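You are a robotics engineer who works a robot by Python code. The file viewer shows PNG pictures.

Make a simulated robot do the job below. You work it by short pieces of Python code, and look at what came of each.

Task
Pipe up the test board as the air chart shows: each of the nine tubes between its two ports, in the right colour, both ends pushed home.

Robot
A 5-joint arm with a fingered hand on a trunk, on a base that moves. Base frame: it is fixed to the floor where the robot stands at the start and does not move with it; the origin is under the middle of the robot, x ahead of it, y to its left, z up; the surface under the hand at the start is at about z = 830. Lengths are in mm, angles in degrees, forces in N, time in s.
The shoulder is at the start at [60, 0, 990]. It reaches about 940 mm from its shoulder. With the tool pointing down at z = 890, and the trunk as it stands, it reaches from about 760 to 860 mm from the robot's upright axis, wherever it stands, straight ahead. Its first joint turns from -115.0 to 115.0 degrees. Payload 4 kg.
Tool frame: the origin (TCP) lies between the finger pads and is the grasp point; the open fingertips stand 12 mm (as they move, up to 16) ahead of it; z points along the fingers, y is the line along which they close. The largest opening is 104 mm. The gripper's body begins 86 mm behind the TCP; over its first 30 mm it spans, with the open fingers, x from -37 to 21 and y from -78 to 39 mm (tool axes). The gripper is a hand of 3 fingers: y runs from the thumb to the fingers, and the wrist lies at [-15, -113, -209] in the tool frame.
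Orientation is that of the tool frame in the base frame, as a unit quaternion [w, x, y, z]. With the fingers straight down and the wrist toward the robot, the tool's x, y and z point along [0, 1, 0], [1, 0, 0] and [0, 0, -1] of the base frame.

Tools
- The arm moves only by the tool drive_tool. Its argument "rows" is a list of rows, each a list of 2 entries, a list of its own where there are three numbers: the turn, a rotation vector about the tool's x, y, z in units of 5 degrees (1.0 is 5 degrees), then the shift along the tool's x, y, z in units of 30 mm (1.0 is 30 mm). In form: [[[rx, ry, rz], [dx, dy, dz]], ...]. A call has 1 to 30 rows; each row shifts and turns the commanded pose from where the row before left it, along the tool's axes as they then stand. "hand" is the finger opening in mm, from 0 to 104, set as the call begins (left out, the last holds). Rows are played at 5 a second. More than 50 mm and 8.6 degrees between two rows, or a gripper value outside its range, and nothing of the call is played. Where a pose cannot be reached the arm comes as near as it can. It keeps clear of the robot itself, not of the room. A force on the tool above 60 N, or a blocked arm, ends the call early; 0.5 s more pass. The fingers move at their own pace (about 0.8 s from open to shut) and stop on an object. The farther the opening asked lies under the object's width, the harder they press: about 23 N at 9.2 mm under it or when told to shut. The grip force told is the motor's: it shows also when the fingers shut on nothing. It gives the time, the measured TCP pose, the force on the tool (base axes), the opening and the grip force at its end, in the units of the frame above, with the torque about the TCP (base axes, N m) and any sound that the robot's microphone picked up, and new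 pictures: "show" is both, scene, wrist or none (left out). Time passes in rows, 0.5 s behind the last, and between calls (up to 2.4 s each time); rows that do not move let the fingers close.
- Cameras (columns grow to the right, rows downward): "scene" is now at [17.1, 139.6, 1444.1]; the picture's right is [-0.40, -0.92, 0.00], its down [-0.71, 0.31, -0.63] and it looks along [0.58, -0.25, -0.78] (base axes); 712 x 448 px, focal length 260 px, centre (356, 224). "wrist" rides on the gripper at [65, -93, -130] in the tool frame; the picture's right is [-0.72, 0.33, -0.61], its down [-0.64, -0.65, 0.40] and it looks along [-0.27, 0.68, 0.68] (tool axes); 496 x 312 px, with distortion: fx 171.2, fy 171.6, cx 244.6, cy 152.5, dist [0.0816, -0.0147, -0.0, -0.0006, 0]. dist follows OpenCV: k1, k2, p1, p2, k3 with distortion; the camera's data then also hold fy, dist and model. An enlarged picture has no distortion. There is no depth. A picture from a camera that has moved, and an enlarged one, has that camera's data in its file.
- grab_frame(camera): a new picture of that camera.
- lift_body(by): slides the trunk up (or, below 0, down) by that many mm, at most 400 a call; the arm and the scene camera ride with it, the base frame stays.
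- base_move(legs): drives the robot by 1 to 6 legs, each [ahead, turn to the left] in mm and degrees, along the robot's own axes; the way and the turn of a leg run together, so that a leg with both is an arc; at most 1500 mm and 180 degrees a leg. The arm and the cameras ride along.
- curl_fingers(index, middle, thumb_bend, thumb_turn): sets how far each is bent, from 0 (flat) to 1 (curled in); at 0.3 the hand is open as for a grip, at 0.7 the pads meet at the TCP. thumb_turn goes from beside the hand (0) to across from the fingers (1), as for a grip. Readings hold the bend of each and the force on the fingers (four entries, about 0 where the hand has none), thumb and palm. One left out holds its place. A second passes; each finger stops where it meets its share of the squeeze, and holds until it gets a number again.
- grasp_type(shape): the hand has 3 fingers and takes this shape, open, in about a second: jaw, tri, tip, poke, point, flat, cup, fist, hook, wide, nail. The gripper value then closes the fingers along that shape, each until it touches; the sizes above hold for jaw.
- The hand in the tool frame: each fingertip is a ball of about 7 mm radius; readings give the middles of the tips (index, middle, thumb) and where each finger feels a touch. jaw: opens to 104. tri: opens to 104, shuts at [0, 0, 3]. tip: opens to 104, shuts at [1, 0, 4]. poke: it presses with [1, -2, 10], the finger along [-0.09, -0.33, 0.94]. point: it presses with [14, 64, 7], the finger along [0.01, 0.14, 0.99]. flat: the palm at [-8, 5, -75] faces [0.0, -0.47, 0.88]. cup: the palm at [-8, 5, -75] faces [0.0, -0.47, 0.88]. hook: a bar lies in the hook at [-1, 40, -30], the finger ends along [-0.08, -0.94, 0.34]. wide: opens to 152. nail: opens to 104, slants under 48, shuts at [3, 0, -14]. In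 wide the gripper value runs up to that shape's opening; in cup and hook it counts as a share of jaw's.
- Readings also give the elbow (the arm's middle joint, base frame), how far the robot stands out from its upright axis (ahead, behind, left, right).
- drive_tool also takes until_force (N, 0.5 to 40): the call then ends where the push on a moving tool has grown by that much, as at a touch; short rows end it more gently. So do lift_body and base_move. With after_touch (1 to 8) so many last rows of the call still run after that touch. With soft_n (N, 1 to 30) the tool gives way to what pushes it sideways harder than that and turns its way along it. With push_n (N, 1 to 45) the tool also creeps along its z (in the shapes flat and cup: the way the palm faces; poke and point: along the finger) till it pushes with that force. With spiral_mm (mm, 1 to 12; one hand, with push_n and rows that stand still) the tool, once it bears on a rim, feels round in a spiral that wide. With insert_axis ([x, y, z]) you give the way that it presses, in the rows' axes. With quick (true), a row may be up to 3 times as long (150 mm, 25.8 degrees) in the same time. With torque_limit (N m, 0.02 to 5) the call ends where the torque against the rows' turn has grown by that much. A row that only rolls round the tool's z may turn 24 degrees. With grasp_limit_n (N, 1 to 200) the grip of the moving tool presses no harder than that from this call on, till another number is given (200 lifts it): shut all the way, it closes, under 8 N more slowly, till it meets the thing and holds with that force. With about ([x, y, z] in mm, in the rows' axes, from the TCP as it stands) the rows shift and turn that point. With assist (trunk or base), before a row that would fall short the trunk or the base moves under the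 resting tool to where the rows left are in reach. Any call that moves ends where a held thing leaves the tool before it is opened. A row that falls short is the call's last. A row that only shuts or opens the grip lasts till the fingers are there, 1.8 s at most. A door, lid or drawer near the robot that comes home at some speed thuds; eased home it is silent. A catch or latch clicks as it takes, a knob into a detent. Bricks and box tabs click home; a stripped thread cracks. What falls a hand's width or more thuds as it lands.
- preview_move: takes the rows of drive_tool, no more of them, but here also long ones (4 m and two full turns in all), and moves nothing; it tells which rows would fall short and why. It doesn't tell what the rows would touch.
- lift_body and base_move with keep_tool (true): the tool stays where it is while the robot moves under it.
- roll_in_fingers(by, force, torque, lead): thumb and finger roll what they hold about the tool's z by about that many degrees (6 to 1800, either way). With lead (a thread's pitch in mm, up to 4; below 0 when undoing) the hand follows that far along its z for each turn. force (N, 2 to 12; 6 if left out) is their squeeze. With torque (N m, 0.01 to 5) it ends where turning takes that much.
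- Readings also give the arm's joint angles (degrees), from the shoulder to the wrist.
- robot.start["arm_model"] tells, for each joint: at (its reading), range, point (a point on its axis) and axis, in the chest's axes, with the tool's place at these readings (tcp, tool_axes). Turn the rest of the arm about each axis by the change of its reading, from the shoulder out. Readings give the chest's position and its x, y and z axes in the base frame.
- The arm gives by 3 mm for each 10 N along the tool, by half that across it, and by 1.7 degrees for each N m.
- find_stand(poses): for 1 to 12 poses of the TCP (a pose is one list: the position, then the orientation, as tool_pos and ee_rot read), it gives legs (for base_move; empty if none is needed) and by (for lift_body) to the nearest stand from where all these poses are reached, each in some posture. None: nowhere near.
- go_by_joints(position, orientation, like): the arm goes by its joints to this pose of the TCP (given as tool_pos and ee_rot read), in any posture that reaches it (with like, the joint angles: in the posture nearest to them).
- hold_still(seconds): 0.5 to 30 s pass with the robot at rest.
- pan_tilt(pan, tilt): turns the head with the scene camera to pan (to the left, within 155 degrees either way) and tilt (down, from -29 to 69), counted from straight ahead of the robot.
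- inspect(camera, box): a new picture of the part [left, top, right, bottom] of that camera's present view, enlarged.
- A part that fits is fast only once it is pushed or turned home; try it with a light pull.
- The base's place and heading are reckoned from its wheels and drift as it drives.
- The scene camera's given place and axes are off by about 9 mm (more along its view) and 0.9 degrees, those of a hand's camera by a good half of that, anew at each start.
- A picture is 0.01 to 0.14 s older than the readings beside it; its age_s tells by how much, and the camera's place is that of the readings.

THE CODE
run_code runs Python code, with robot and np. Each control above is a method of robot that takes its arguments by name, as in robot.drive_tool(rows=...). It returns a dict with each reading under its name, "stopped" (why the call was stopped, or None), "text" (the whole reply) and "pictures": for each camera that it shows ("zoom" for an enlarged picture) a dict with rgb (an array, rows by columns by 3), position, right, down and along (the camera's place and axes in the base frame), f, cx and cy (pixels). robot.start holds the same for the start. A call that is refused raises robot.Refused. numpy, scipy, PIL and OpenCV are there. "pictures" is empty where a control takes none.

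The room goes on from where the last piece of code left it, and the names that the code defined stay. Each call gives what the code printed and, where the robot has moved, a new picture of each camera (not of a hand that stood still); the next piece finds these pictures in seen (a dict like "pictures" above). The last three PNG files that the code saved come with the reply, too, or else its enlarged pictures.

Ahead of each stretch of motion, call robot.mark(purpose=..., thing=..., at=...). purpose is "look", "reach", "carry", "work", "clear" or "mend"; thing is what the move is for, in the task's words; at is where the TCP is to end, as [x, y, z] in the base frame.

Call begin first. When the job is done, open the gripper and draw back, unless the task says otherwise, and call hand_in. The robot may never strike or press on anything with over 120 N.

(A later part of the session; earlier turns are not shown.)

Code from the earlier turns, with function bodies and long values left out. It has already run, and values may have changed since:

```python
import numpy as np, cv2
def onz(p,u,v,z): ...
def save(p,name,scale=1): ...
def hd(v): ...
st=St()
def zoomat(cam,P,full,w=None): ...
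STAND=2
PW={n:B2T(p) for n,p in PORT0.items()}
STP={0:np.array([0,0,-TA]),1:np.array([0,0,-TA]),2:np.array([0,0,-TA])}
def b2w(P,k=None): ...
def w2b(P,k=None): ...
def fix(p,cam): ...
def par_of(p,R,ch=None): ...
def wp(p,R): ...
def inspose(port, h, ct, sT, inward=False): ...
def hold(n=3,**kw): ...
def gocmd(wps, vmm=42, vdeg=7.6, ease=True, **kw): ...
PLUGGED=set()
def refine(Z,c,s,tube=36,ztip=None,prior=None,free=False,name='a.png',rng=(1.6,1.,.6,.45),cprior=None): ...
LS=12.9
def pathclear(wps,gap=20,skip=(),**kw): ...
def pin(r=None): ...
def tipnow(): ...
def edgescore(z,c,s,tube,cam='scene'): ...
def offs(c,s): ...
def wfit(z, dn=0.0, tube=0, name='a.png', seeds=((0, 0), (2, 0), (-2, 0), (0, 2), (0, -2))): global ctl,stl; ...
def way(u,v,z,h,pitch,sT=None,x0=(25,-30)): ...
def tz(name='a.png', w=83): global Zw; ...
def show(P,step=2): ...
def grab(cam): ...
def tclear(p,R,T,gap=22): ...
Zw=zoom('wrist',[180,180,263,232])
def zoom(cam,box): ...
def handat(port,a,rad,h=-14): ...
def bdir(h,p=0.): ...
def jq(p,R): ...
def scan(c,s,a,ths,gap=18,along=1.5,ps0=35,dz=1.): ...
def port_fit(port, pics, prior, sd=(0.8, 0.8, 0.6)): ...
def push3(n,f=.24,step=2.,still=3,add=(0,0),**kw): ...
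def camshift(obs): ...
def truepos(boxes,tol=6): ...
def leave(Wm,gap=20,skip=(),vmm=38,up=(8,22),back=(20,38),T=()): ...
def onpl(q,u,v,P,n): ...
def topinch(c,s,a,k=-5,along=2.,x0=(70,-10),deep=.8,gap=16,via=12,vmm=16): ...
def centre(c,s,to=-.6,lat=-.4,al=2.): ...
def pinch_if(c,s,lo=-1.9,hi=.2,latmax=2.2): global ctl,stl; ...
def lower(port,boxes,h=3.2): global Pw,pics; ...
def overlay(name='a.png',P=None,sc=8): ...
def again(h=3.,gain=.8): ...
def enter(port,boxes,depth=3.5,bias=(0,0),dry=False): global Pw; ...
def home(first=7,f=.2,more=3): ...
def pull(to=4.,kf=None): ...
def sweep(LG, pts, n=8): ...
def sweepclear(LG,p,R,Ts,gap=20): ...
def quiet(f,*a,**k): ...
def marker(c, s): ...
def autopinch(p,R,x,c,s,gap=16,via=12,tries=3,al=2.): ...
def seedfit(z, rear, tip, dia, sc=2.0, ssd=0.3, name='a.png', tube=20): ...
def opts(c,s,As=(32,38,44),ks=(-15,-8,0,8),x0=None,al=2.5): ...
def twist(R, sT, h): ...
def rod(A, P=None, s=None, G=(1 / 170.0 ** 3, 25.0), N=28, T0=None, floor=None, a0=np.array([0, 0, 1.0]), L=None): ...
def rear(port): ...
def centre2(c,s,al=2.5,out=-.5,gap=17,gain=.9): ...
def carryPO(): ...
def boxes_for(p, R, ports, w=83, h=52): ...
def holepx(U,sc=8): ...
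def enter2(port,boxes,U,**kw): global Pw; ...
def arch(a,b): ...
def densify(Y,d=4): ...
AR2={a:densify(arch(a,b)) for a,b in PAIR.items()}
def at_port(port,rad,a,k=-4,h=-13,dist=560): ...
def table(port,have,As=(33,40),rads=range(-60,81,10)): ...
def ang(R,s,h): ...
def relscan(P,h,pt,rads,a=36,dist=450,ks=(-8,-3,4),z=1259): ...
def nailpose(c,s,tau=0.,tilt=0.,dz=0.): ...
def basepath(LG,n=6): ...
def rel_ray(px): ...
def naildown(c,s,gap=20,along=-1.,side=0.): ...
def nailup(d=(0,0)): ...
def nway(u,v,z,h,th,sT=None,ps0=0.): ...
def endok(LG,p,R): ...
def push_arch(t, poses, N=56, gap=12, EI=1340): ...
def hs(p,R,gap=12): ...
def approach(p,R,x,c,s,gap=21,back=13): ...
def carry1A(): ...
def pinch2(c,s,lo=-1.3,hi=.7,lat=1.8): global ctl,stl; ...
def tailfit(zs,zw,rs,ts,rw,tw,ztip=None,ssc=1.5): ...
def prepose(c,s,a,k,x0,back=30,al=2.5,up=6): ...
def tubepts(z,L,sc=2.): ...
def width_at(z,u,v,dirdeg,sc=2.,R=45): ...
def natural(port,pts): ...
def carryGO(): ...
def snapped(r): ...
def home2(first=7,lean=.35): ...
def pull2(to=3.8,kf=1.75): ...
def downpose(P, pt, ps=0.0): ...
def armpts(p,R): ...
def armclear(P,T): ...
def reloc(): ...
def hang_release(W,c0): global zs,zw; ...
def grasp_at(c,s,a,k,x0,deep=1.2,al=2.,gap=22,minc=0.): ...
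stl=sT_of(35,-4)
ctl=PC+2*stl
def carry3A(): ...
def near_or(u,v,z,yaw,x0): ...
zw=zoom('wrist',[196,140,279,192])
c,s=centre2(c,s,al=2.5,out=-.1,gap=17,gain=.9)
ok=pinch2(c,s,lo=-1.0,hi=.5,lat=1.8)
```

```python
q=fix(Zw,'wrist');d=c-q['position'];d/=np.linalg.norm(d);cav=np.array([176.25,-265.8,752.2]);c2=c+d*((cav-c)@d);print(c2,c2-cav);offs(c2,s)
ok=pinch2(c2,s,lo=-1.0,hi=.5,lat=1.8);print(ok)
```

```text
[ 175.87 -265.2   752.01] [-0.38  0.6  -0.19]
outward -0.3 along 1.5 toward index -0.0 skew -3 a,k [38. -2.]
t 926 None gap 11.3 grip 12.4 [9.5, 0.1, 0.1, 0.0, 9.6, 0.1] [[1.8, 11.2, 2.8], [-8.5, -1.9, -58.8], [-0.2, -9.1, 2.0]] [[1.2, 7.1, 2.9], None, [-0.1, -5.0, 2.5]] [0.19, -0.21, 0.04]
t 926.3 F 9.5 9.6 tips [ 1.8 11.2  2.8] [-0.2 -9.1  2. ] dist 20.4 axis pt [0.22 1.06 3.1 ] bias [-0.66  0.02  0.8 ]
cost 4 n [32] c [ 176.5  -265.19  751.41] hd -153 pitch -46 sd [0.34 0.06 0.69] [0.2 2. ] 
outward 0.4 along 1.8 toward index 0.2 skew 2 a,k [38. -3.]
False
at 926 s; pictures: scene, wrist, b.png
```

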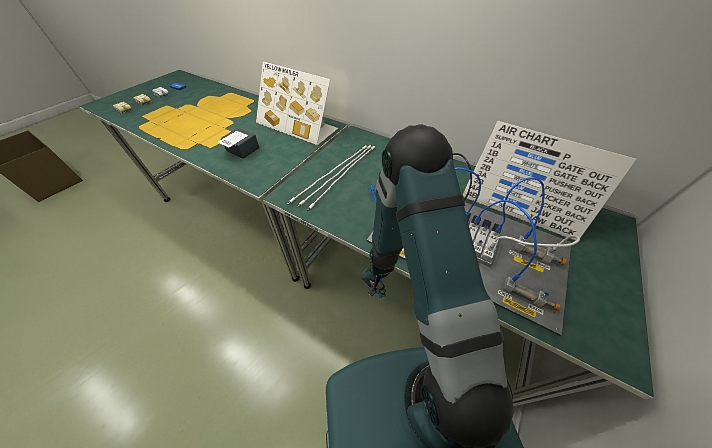

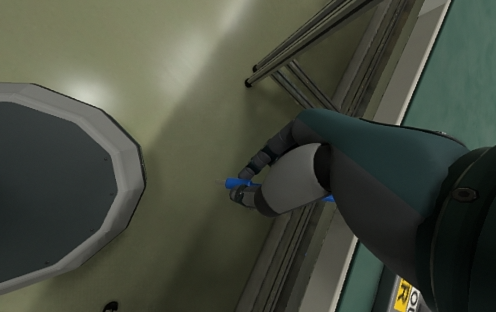

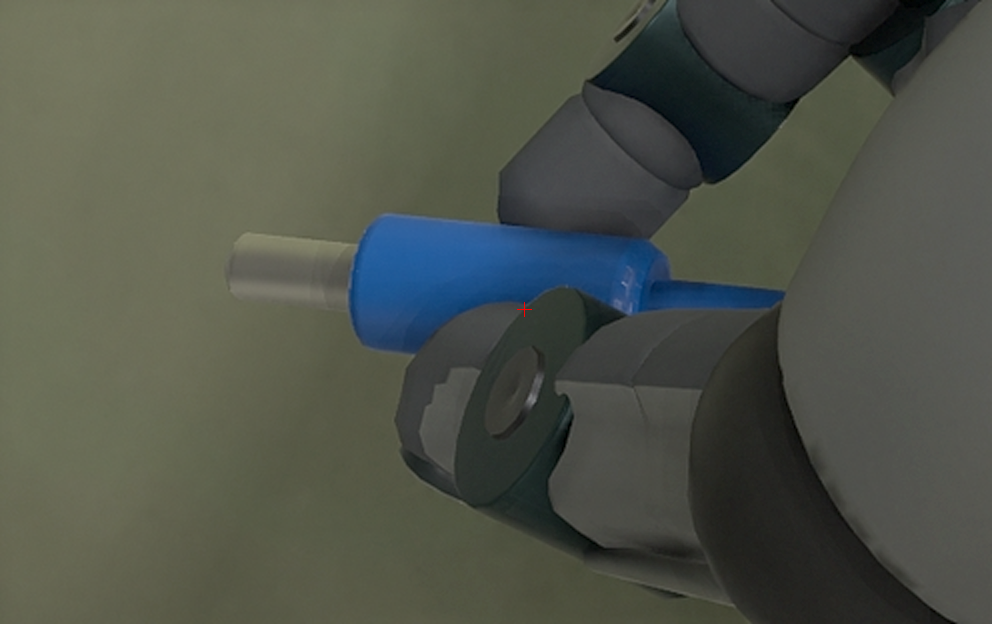

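```python
hold(2);pin()
print(natural('3A',[(480,-90,836)]))
```

```text
t 927 None gap 11.3 grip 11.8 [9.7, 0.1, 0.0, 0.1, 9.5, 0.1] [[1.8, 11.2, 2.8], [-8.5, -1.9, -58.8], [-0.2, -9.1, 2.0]] [[0.7, 7.0, 2.9], None, [-0.3, -5.4, 2.4]] [0.02, -0.07, -0.14]
t 926.8 F 9.7 9.5 tips [ 1.8 11.2  2.8] [-0.2 -9.1  2. ] dist 20.4 axis pt [-0.57  0.87  3.01] bias [-1.54  0.15  0.72]
[(480, -90, 836, 97, -21)]
at 927 s; pictures: scene, wrist
```

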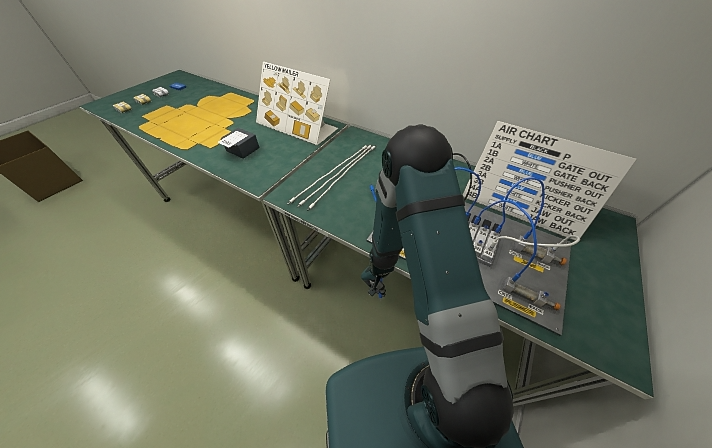

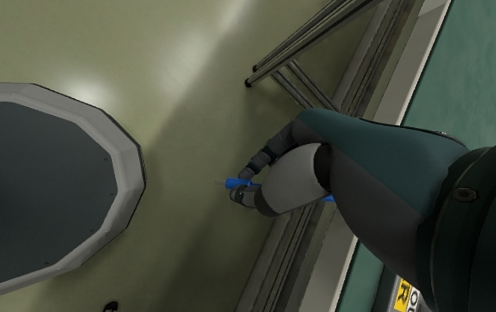

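```python
hold(2,hand=0,grasp_limit_n=22);pin()
hold(1,hand=0,grasp_limit_n=12);pin();tz('b.png');c,s=wfit(Zw,name=None)
def carry3A():
    return [way(168,-292,815,-152,-42,x0=(82,-38)),way(178,-318,905,-142,-46,x0=(80,-45)),way(275,-375,970,-122,-60,x0=(65,-60)),way(405,-462,980,-100,-80,x0=(42,-58)),way(472,-498,958,-90,-88,x0=(38,-50)),wp(*inspose('3A',14,ctl,stl))]
W=carry3A();print(np.array(W).round());P=pathclear(W,12,vmm=32,vdeg=5);show(P)
for k in AR2: print(k,[tclear(a,b,AR2[k],12)[0] for a,b in P[::2]])
```

```text
t 927 None gap 10.1 grip 21.8 [19.3, 0.0, 0.0, 0.0, 19.3, 0.1] [[1.0, 9.6, 2.0], [-8.5, -1.9, -58.8], [-0.2, -9.1, 2.0]] [[1.1, 5.6, 2.8], None, [-0.3, -5.3, 1.3]] [0.54, 0.13, -0.19]
t 927.4 F 19.3 19.3 tips [1.  9.6 2. ] [-0.2 -9.1  2. ] dist 18.7 axis pt [0.4  0.16 2.09] bias [-0.01  0.02  0.08]
t 928 None gap 9.5 grip 12.9 [12.3, 0.0, 0.0, 0.0, 12.3, 0.0] [[1.4, 10.2, 3.0], [-8.5, -1.9, -58.8], [1.2, -10.3, 1.8]] [[0.6, 7.4, 2.9], None, [0.7, -4.8, 2.1]] [-0.04, -0.28, 0.29]
t 928.1 F 12.3 12.3 tips [ 1.4 10.2  3. ] [  1.2 -10.3   1.8] dist 20.5 axis pt [-0.35  1.39  2.55] bias [-2.01  0.18  0.11]
cost 3 n [33] c [ 175.94 -265.14  751.54] hd -154 pitch -48 sd [0.33 0.06 0.68] [0.2 1.6] 
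outward 0.1 along 1.9 toward index 0.5 skew 1 a,k [37. -2.]
[[ 154. -269.  815.   86.  -33.]
 [ 162. -295.  905.   82.  -46.]
 [ 257. -357.  970.   66.  -69.]
 [ 383. -449.  980.   42.  -62.]
 [ 448. -488.  958.   38.  -53.]
 [ 503. -494.  946.   38.  -50.]]
n 23 all ok True qmin [ -6.   7.   0. 118.   0. -27. -69.] qmax [ 36.  46.   0. 143.   0.  15. -33.]
[54.9, 65.5, 72.1, 80.0, 93.9, 103.6, 107.1, 109.6, 113.9, 114.8, 108.8, 106.1, 106.5, 109.2, 102.0, 88.8, 77.6, 66.3, 46.4, 28.4, 25.6, 17.7, 16.0]
   [ 184. -286.  770.] True [ -5.  46. 128.  -2. -35.] tube dir 28 pitch -46  y-share 0.65 54.9
   [ 168. -294.  828.] True [ -6.  36. 132.   8. -33.] tube dir 28 pitch -42  y-share 0.64 72.1
   [ 174. -310.  887.] True [ -4.  23. 137.  13. -42.] tube dir 35 pitch -45  y-share 0.63 93.9
   [ 196. -334.  933.] True [  0.  13. 141.  15. -54.] tube dir 45 pitch -50  y-share 0.60 107.1
   [ 244. -358.  961.] True [  7.   8. 142.  12. -66.] tube dir 55 pitch -56  y-share 0.48 113.9
   [ 289. -384.  972.] True [ 14.   7. 142.   4. -69.] tube dir 58 pitch -62  y-share 0.35 108.8
   [ 323. -407.  976.] True [ 20.   8. 143.  -5. -67.] tube dir 60 pitch -69  y-share 0.19 106.5
   [ 358. -432.  979.] True [ 24.  11. 143. -14. -66.] tube dir 67 pitch -74  y-share -0.04 102.0
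   [ 400. -459.  980.] True [ 29.  15. 140. -22. -63.] tube dir 79 pitch -80  y-share -0.38 77.6
   [ 441. -486.  970.] True [ 34.  21. 134. -26. -57.] tube dir 85 pitch -85  y-share -0.59 46.4
   [ 493. -500.  953.] True [ 36.  29. 125. -26. -51.] tube dir 90 pitch -89  y-share -0.74 25.6
   [ 527. -501.  946.] True [ 36.  34. 118. -23. -50.] tube dir -18 pitch -90  y-share 0.86 16.0
   [ 527. -501.  946.] True [ 36.  34. 118. -23. -50.] tube dir -18 pitch -90  y-share 0.86 16.0
1A [231, 237, 244, 243, 213, 170, 144, 125, 108, 66, 21, 2]
1B [236, 234, 238, 234, 209, 160, 121, 81, 36, 3, 17, 30]
2A [334, 331, 322, 303, 267, 228, 196, 157, 108, 60, 6, 1]
2B [281, 291, 290, 275, 221, 170, 132, 91, 40, -8, -11, -10]
3A [136, 149, 161, 155, 115, 75, 55, 44, 36, 35, 14, -4]
3B [137, 147, 159, 165, 136, 103, 80, 57, 25, -5, -9, 1]
4A [366, 370, 368, 353, 311, 259, 220, 180, 131, 82, 38, 16]
4B [325, 335, 333, 311, 257, 207, 167, 127, 80, 35, 21, 29]
P [302, 309, 312, 304, 264, 216, 178, 141, 99, 63, 38, 28]
at 928 s; pictures: scene, wrist, b.png
```

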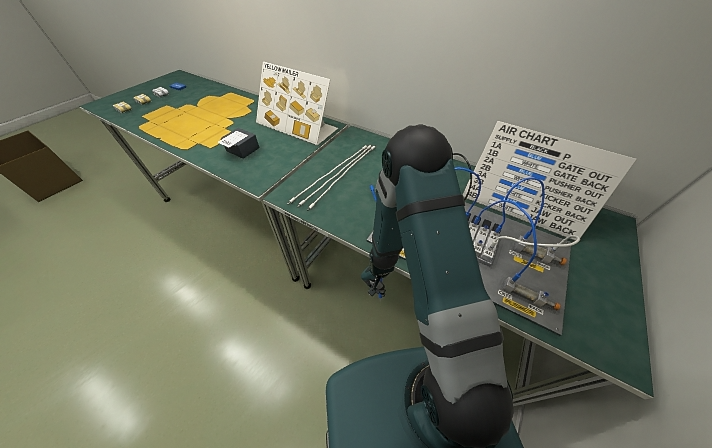

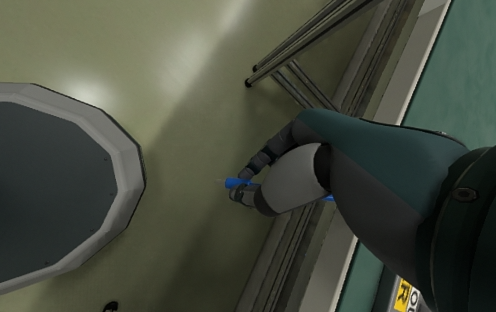

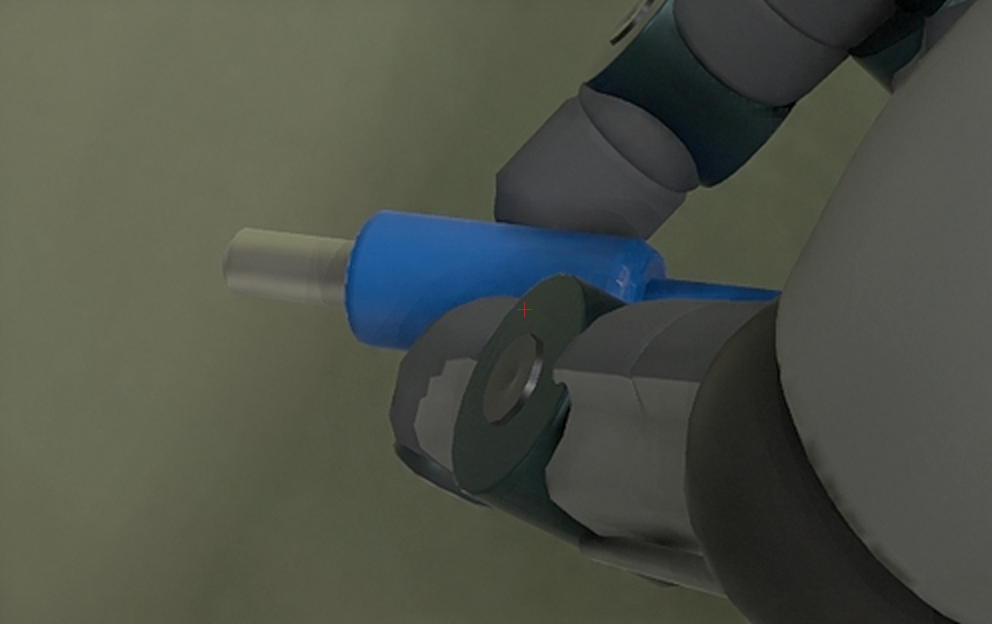

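```python
W=carry3A();W[0][3:]=[83,-38]
robot.mark(purpose='carry',thing='blue tube end to port 3A',at=W[-1][:3].round().tolist())
print(boxes_for(*inspose('3A',14,ctl,stl),['3A','3B','2B','1B']))
r=gocmd(W,vmm=30,vdeg=5);pin();tz('b.png');c,s=wfit(Zw,name=None);print(b2w(tipnow()),s)
```

```text
{'3A': (array([203., 181.]), 198), '3B': (array([142., 197.]), 145), '2B': (array([144., 144.]), 140), '1B': (array([147.,  90.]), 145)}
t 933 stop None pos [ 502.8 -495.5  945.6] err [ 0.06 -1.78 -0.39] rot err 0.2 F [-2.2, 0.0, -0.2] gap 8.7 grip 11.8
t 933.1 F 10.9 10.6 tips [ 0.7 11.5  4.3] [-0.1 -9.4  3.1] dist 20.9 axis pt [-0.67  1.19  1.49] bias [-0.95  0.58 -2.22]
cost 5 n [32] c [ 503.36 -497.    940.61] hd -145 pitch -83 sd [0.58 0.15 0.29] [1.2 0.3] 
outward -0.1 along 1.9 toward index -0.3 skew -5 a,k [37. -9.]
[ 524.75 -506.68  914.12] [-0.1  -0.07 -0.99]
at 933 s; pictures: scene, wrist, b.png
```

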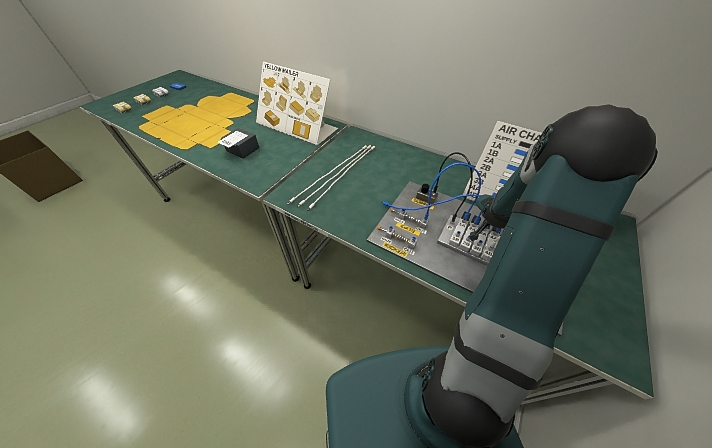

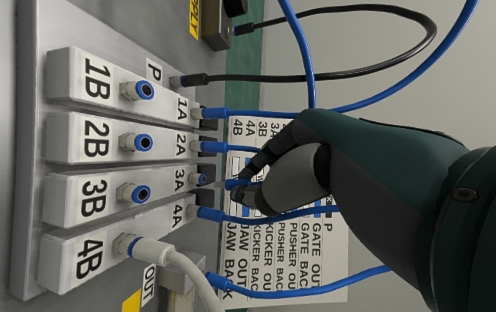

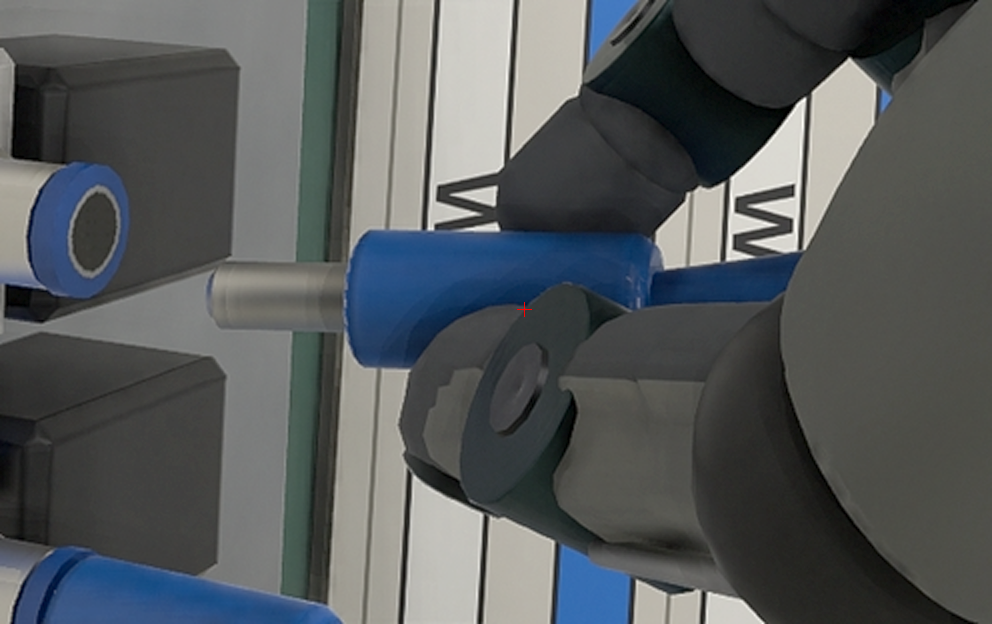

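```python
BX=[[170,155,253,207],[105,171,188,223],[105,118,188,170],[105,64,188,116]]
robot.mark(purpose='work',thing='blue tube end into port 3A',at=w2b(PW['3A']+[0,0,20]).round().tolist())
lower('3A',BX,h=3.5)
```

```text
anchor [('3A', 0.03), ('3B', 0.02), ('2B', 0.02), ('1B', 0.02)] [-0.32 -0.81 -1.48  0.14  0.12  0.16] sd [0.2  0.16 0.2 ]
offset [-0.42 -0.7  -1.48]
t 935 stop None pos [ 499.8 -492.4  933.9] err [-1.87  0.78 -0.28] rot err 0.2 F [0.0, 0.1, 1.8] gap 8.7 grip 11.4
cost 4 n [32] c [ 500.78 -493.65  928.89] hd -62 pitch -88 sd [0.63 0.17 0.26] [1.  0.4] 
outward -0.1 along 1.9 toward index -0.4 skew -5 a,k [35. -9.]
px/mm x [ 19. -12.] y [ -3. -43.] z [40.  1.] hole at [431. 405.]
tip-hole [-1.49  0.78  3.23] [ 0.02 -0.03 -1.  ]
at 935 s; pictures: scene, wrist, b.png, a.png
```

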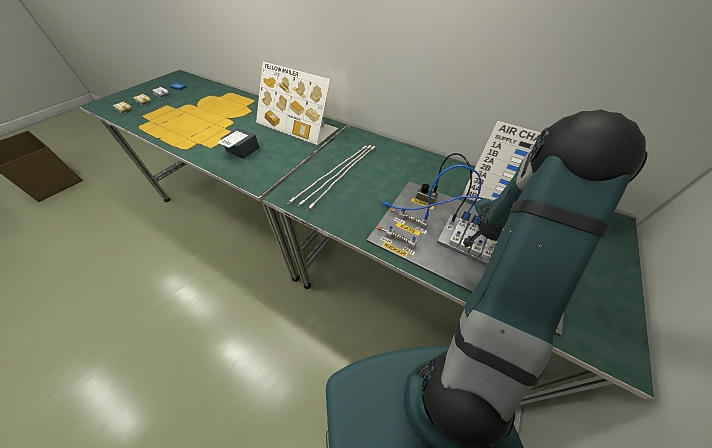

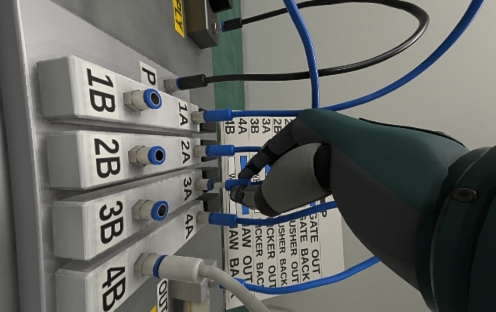

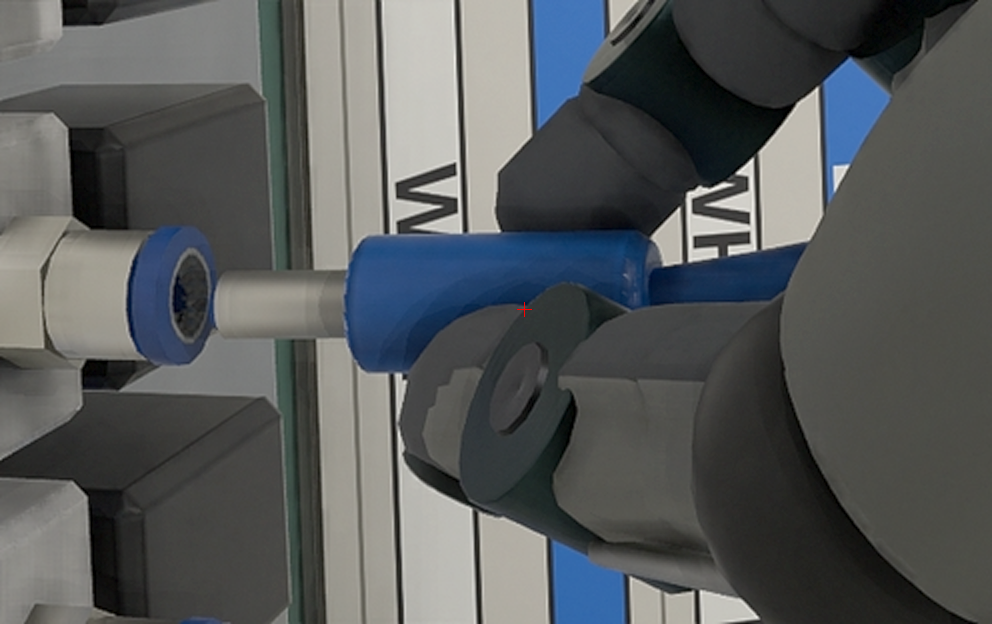

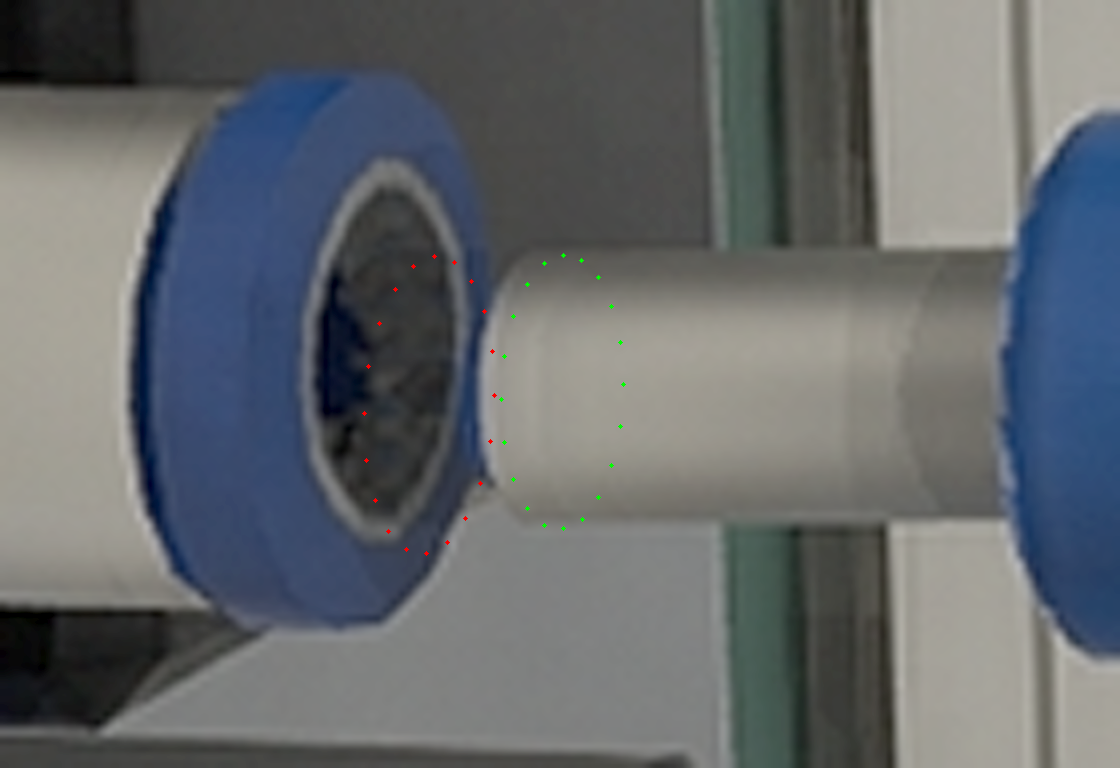

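```python
enter2('3A',[[112,74,195,126],[115,129,198,181],[118,185,201,237]],(387,351))
```

```text
anchor [('1B', 0.02), ('2B', 0.03), ('3B', 0.01), ('3A', 0.03)] [-1.99  0.86 -1.63  0.11  0.04  0.17] sd [0.22 0.13 0.19]
tip-hole [ 0.1  -0.86  3.38]
t 937 None pos [ 500.8 -491.9  930. ] F [-1.3, 0.5, 4.4] [-2.1, -0.4, 4.08] fing [11.2, 0.1, 0.0, 0.0, 10.9, 0.0] []
px/mm x [ 19. -12.] y [ -3. -44.] z [41.  1.] hole at [528. 392.]
[ 1.18 -0.33 -0.52]
t 936.7 F 11.2 10.9 tips [ 0.7 11.5  4.3] [  0.2 -10.5   2.3] dist 22.1 axis pt [-0.48  0.95  2.74] bias [-0.95  0.19 -0.62]
at 937 s; pictures: scene, wrist, b.png, a.png
```

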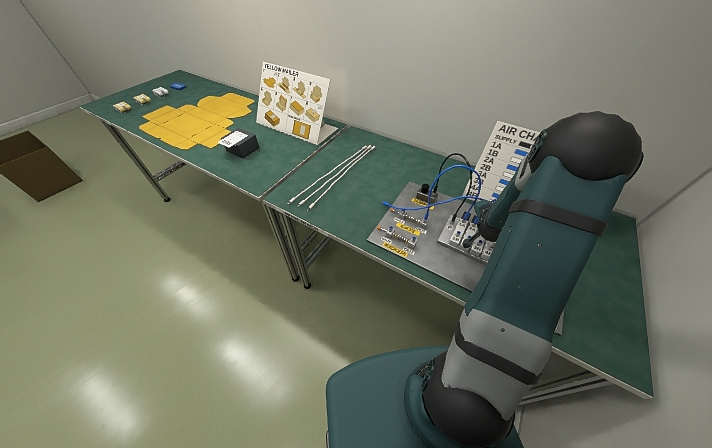

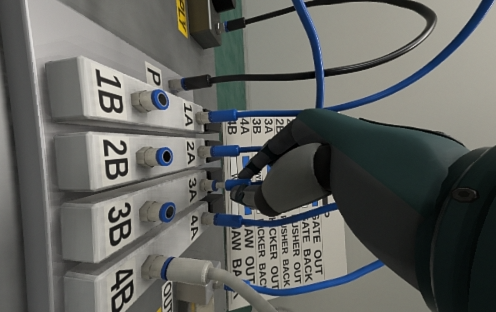

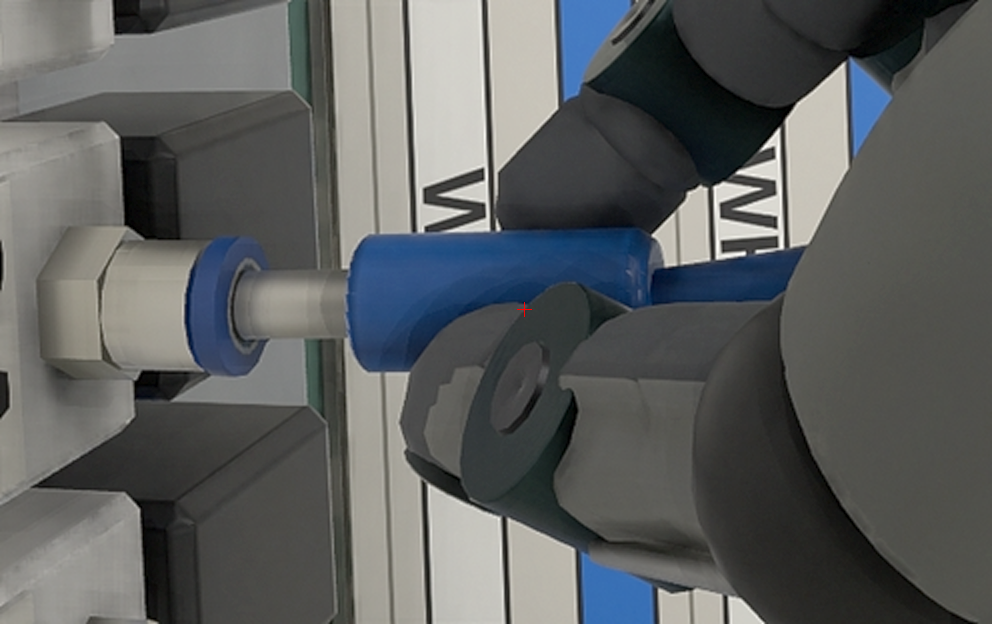

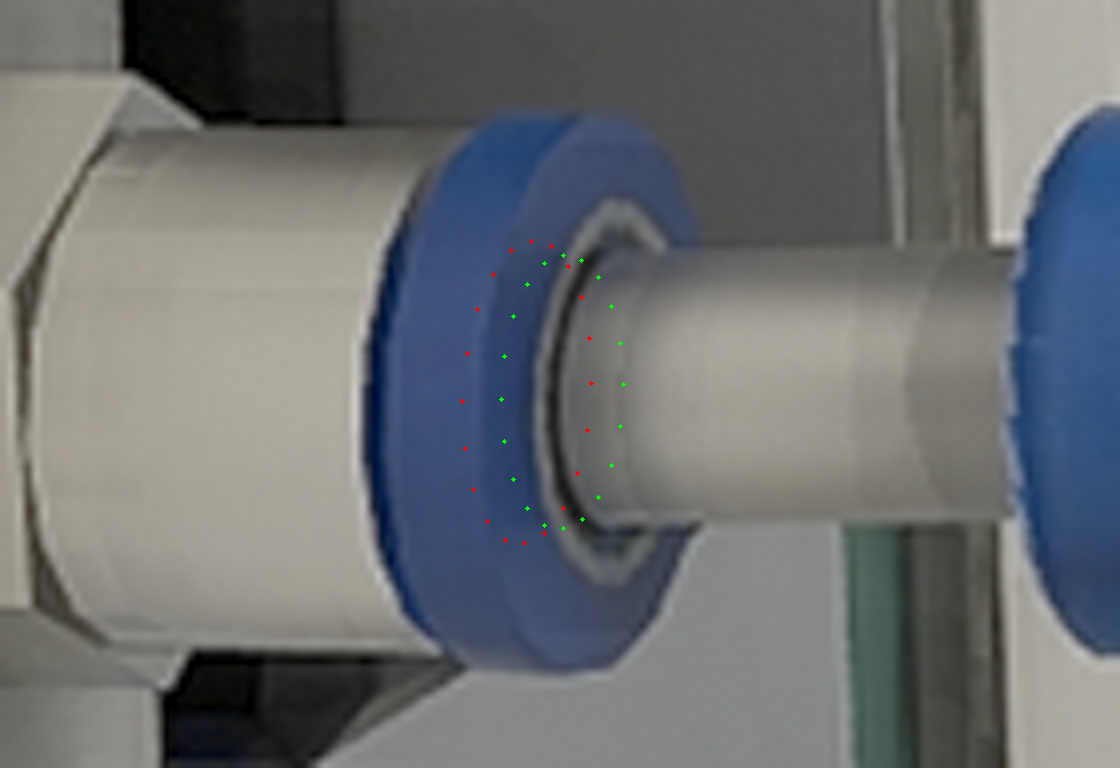

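```python
ok=home2()
```

```text
t 939 None pos [ 499.9 -492.5  920.7] F [-1.2, 0.7, 16.4] [-0.87, 1.45, 15.93] fing [22.9, 0.0, 0.1, 0.1, 21.3, 0.0] []
t 940 None pos [ 497.8 -491.7  916.7] F [0.8, 1.4, 15.6] [1.29, 1.0, 16.49] fing [23.4, 0.0, 0.0, 0.1, 19.1, 0.0] ['heard: snap']
t 940.1 F 23.4 19.1 tips [ 1.4 12.5  3.5] [-3.  -8.7  1.3] dist 21.8 axis pt [-1.76  2.91  4.47] bias [-1.11  0.02  1.93]
snap
at 940 s; pictures: scene, wrist, b.png
```

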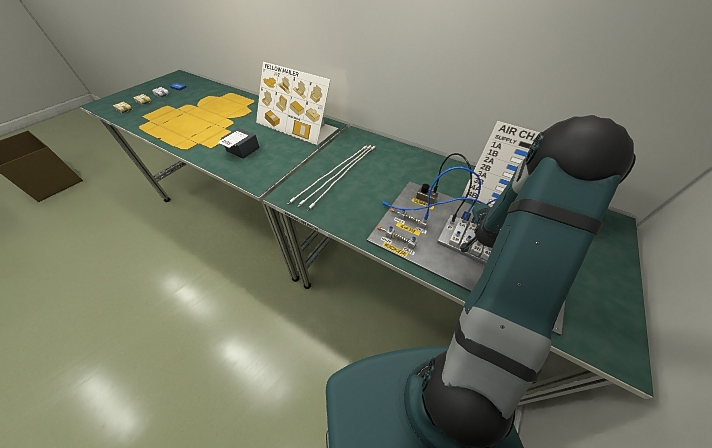

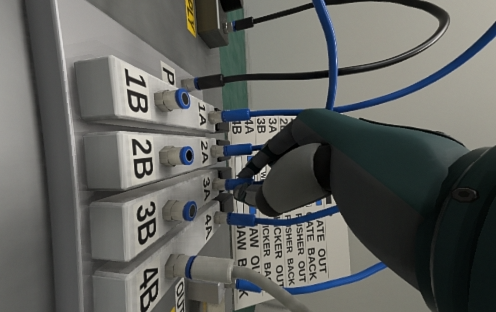

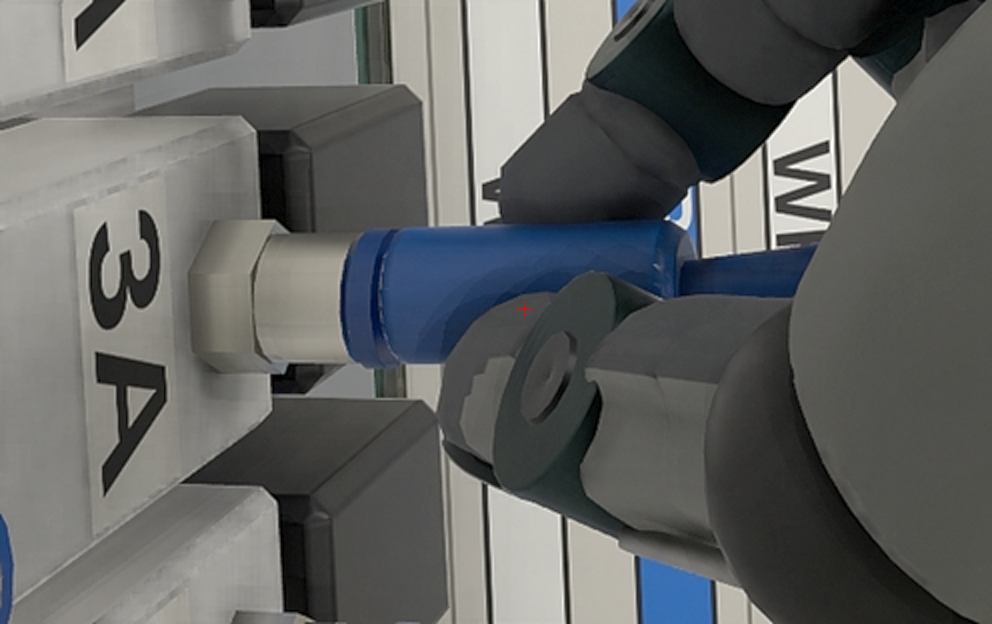

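```python
f=pull2();print(f)
S=fix(grab('scene'),'scene');zs=zoom('scene',[365,150,485,226]);save(zs,'c.png',1.5)
zs2=zoom('scene',[350,170,440,260]);save(zs2,'a.png',1.5)
```

```text
t 942 None pos [ 496.7 -492.7  918.3] F [0.2, -0.2, -4.7] [0.35, -0.67, -4.13] fing [22.2, 0.0, 0.0, 0.0, 19.0, 0.0] []
-4.13
at 942 s; pictures: scene, wrist, b.png, c.png, a.png
```

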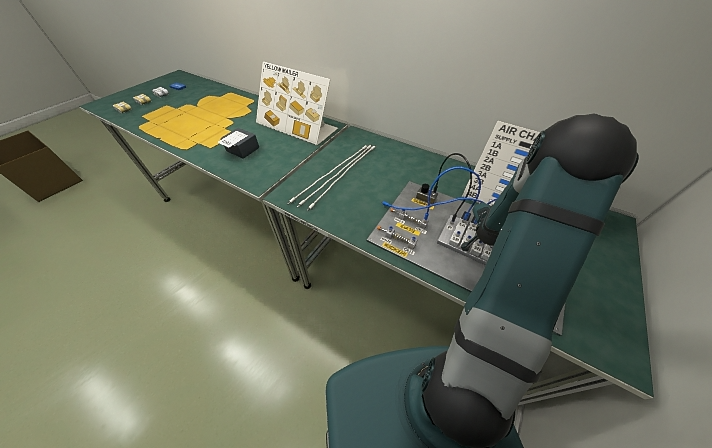

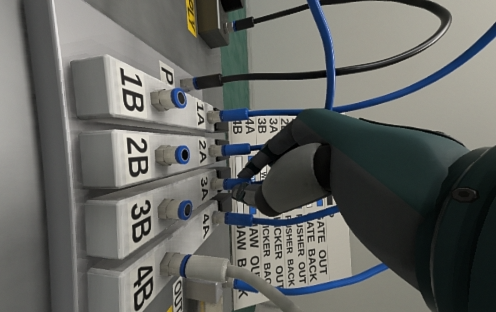

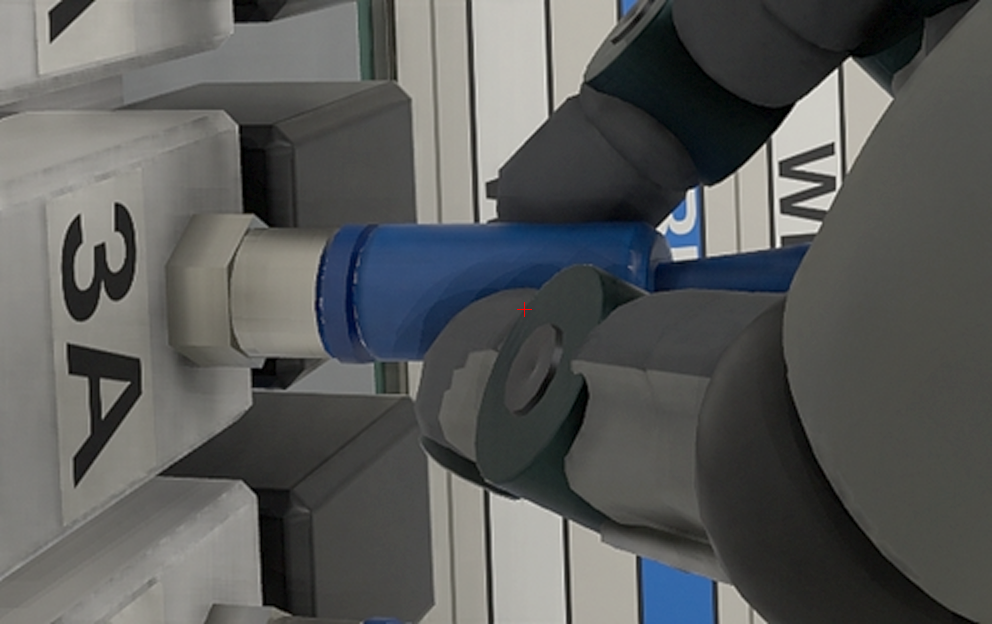

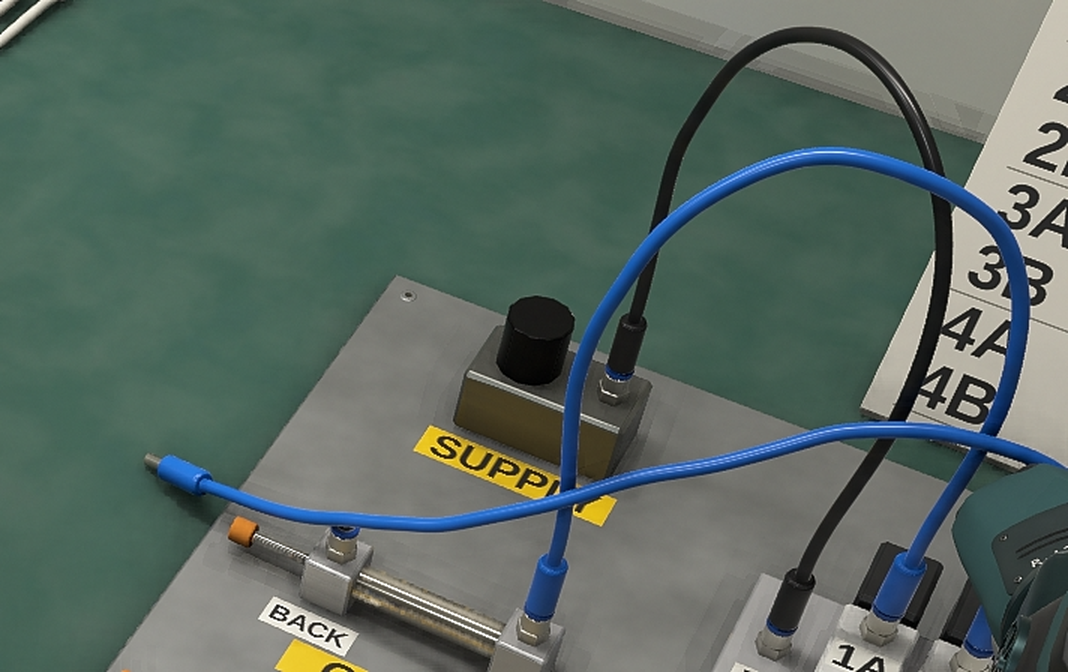

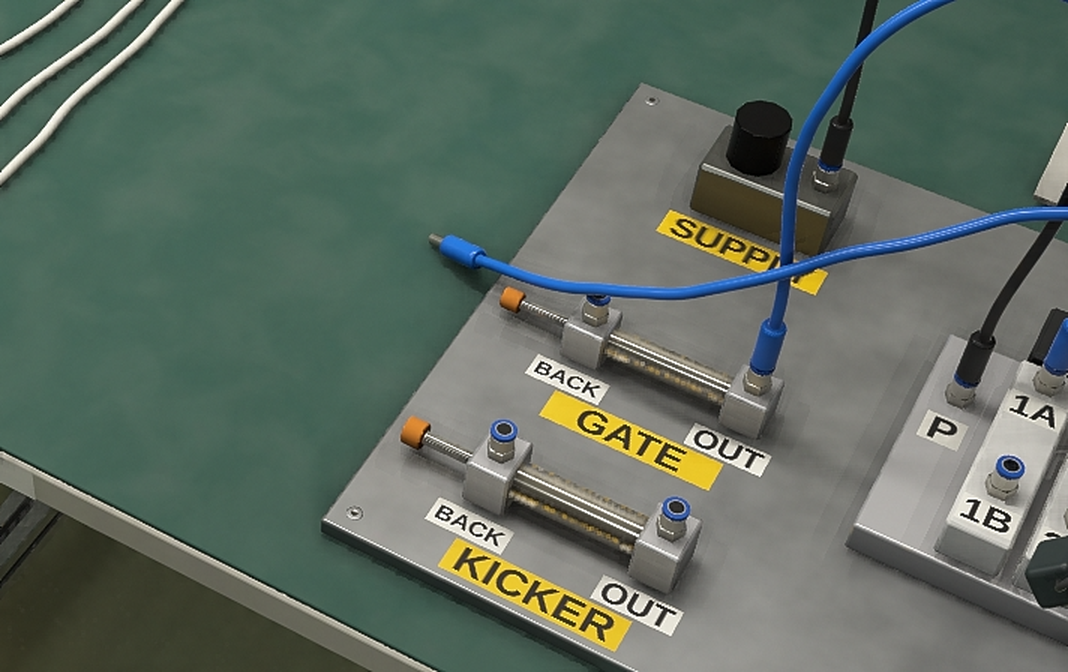

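```python
PLUGGED.add('3A')
zs=zoomat('scene',onz(fix(zs,'scene'),185/1.5,473/1.5,860.),S);save(zs,'c.png',1.5)
for z_ in (840,855,870,885): print(z_,b2w(onz(fix(zs,'scene'),356,224,z_)))
```

```text
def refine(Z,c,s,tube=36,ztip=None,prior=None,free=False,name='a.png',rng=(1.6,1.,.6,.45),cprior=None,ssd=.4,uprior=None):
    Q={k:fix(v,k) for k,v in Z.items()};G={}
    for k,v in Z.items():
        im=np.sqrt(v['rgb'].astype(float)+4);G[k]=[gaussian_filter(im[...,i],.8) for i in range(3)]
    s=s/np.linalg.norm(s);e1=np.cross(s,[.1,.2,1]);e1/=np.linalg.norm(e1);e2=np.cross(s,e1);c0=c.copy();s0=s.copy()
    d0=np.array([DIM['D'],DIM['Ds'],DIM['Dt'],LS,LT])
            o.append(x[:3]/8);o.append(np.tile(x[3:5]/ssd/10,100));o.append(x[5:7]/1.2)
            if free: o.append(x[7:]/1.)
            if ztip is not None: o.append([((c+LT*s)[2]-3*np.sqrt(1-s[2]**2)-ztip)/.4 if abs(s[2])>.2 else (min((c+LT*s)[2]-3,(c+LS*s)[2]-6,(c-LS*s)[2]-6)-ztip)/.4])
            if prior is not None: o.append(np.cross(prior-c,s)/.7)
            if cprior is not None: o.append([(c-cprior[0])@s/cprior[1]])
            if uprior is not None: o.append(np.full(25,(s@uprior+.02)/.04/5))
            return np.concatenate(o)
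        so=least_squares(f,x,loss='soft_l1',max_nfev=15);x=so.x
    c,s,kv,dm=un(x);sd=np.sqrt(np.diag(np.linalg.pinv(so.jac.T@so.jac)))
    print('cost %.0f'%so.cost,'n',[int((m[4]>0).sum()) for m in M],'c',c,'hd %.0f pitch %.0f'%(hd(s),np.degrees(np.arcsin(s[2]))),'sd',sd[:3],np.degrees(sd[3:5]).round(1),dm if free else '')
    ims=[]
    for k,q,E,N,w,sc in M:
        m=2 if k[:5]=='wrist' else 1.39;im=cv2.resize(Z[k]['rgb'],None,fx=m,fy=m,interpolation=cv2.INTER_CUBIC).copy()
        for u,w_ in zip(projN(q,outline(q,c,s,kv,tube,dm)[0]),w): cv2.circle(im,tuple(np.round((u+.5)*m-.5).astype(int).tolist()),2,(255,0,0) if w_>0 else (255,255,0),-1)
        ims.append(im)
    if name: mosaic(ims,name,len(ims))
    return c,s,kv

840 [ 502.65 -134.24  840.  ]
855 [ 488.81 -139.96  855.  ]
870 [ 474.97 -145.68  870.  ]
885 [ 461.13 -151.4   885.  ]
at 942 s; pictures: c.png
```

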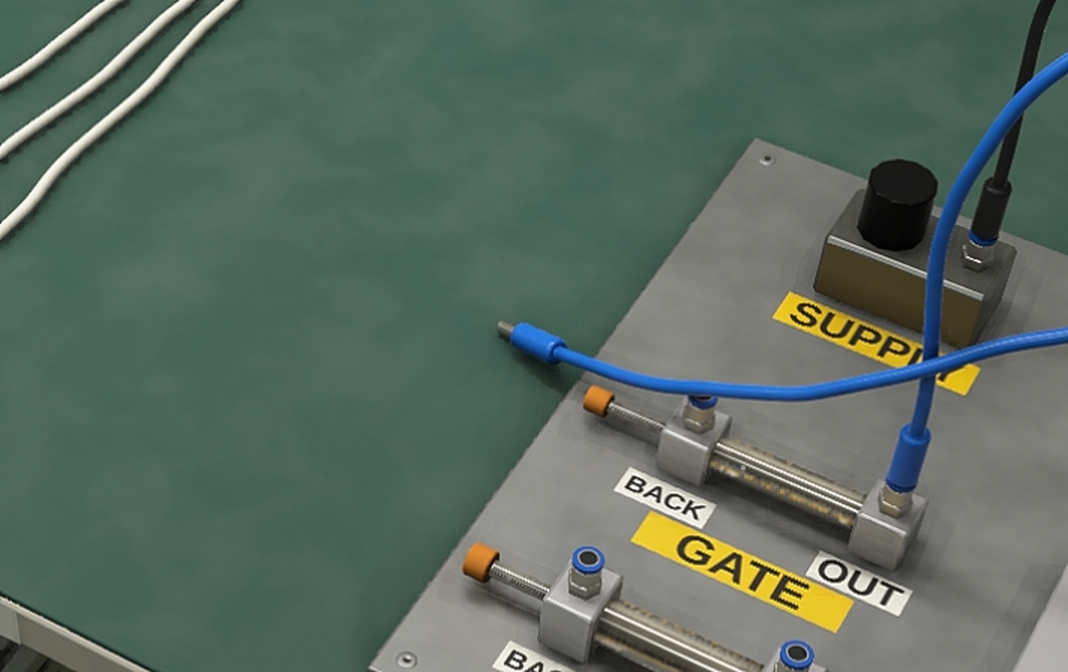

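```python
q=fix(zs,'scene');res=[]
for z_ in (850,865,880):
  for pt in (-5,-15,-30):
    A=onz(q,556/1.5,350/1.5,z_+12.9*np.sin(np.radians(-pt)));B=onz(q,499/1.5,327/1.5,z_-26.7*np.sin(np.radians(-pt)));s_=(B-A)/np.linalg.norm(B-A)
    c_,s_,_=quiet(refine,{'scene':zs},A+LS*s_,s_,tube=20,name=None);res.append((edgescore(zs,c_,s_,20,'scene'),c_,s_));print(round(res[-1][0]),b2w(c_).round(),round(hd(s_)+STP[STAND][2]),round(np.degrees(np.arcsin(s_[2]))),np.linalg.norm(B-A).round())
_,c,s=max(res,key=lambda r:r[0]);opts(c,s,As=(34,38,44),ks=(-10,-3,5))
```

```text
96 [ 496. -137.  845.] 90 0 29.0
105 [ 500. -136.  840.] 79 -13 34.0
134 [ 515. -131.  823.] 68 -22 44.0
96 [ 486. -140.  855.] 88 -1 29.0
105 [ 494. -138.  846.] 78 -14 34.0
132 [ 501. -138.  838.] 68 -21 44.0
96 [ 483. -142.  859.] 88 -2 28.0
105 [ 488. -141.  853.] 76 -15 33.0
132 [ 501. -138.  839.] 68 -22 43.0
34 -10 [-24.  -2.] (True, [7, 92, 74, -100, -2]) (-31.3, -101.0, [-15.0, -90.0, -178.0])
34 -10 [75. 98.] (True, [9, 65, 67, 33, 98]) (-25.3, -20.6, [2.0, 32.0, -15.0])
34 -3 [-16.  -3.] (True, [7, 86, 82, -94, -3]) (-30.1, -83.1, [-15.0, -113.0, -209.0])
34 -3 [67. 89.] (True, [9, 62, 75, 20, 89]) (-24.0, -18.6, [2.0, 32.0, -15.0])
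34 5 [-7. -4.] (True, [7, 80, 88, -85, -4]) (-29.7, -59.5, [-15.0, -113.0, -209.0])
34 5 [58. 75.] (True, [9, 61, 82, 5, 75]) (-21.6, -16.0, [-10.0, 30.0, -32.0])
38 -10 [-27.  -7.] (True, [7, 94, 71, -102, -7]) (-31.9, -110.2, [-15.0, -90.0, -178.0])
38 -10 [78. 95.] (True, [9, 67, 63, 39, 95]) (-25.1, -20.1, [2.0, 32.0, -15.0])
38 -3 [-20.  -9.] (True, [7, 89, 79, -97, -9]) (-30.0, -85.1, [-15.0, -90.0, -178.0])
38 -3 [71. 86.] (True, [9, 64, 71, 26, 86]) (-24.2, -18.4, [-10.0, 30.0, -32.0])
38 5 [-11. -12.] (True, [7, 83, 86, -90, -12]) (-29.5, -67.9, [68.0, -100.0, -137.0])
38 5 [62. 74.] (True, [9, 61, 78, 12, 74]) (-22.2, -15.3, [-10.0, 30.0, -32.0])
44 -10 [-32. -15.] (True, [6, 98, 65, -105, -15]) (-32.8, -116.5, [-15.0, -90.0, -178.0])
44 -10 [83. 91.] (True, [9, 70, 54, 48, 91]) (-25.1, -19.7, [2.0, 32.0, -15.0])
44 -3 [-25. -18.] (True, [6, 93, 73, -101, -18]) (-31.1, -102.6, [-15.0, -90.0, -178.0])
44 -3 [76. 83.] (True, [9, 66, 64, 36, 83]) (-24.5, -18.3, [2.0, 32.0, -15.0])
44 5 [-18. -21.] (True, [6, 87, 81, -95, -21]) (-28.8, -78.7, [-15.0, -113.0, -209.0])
44 5 [68. 72.] (True, [9, 63, 72, 23, 72]) (-23.0, -14.8, [2.0, 32.0, -15.0])
at 942 s; pictures: none, as the robot has not moved
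```

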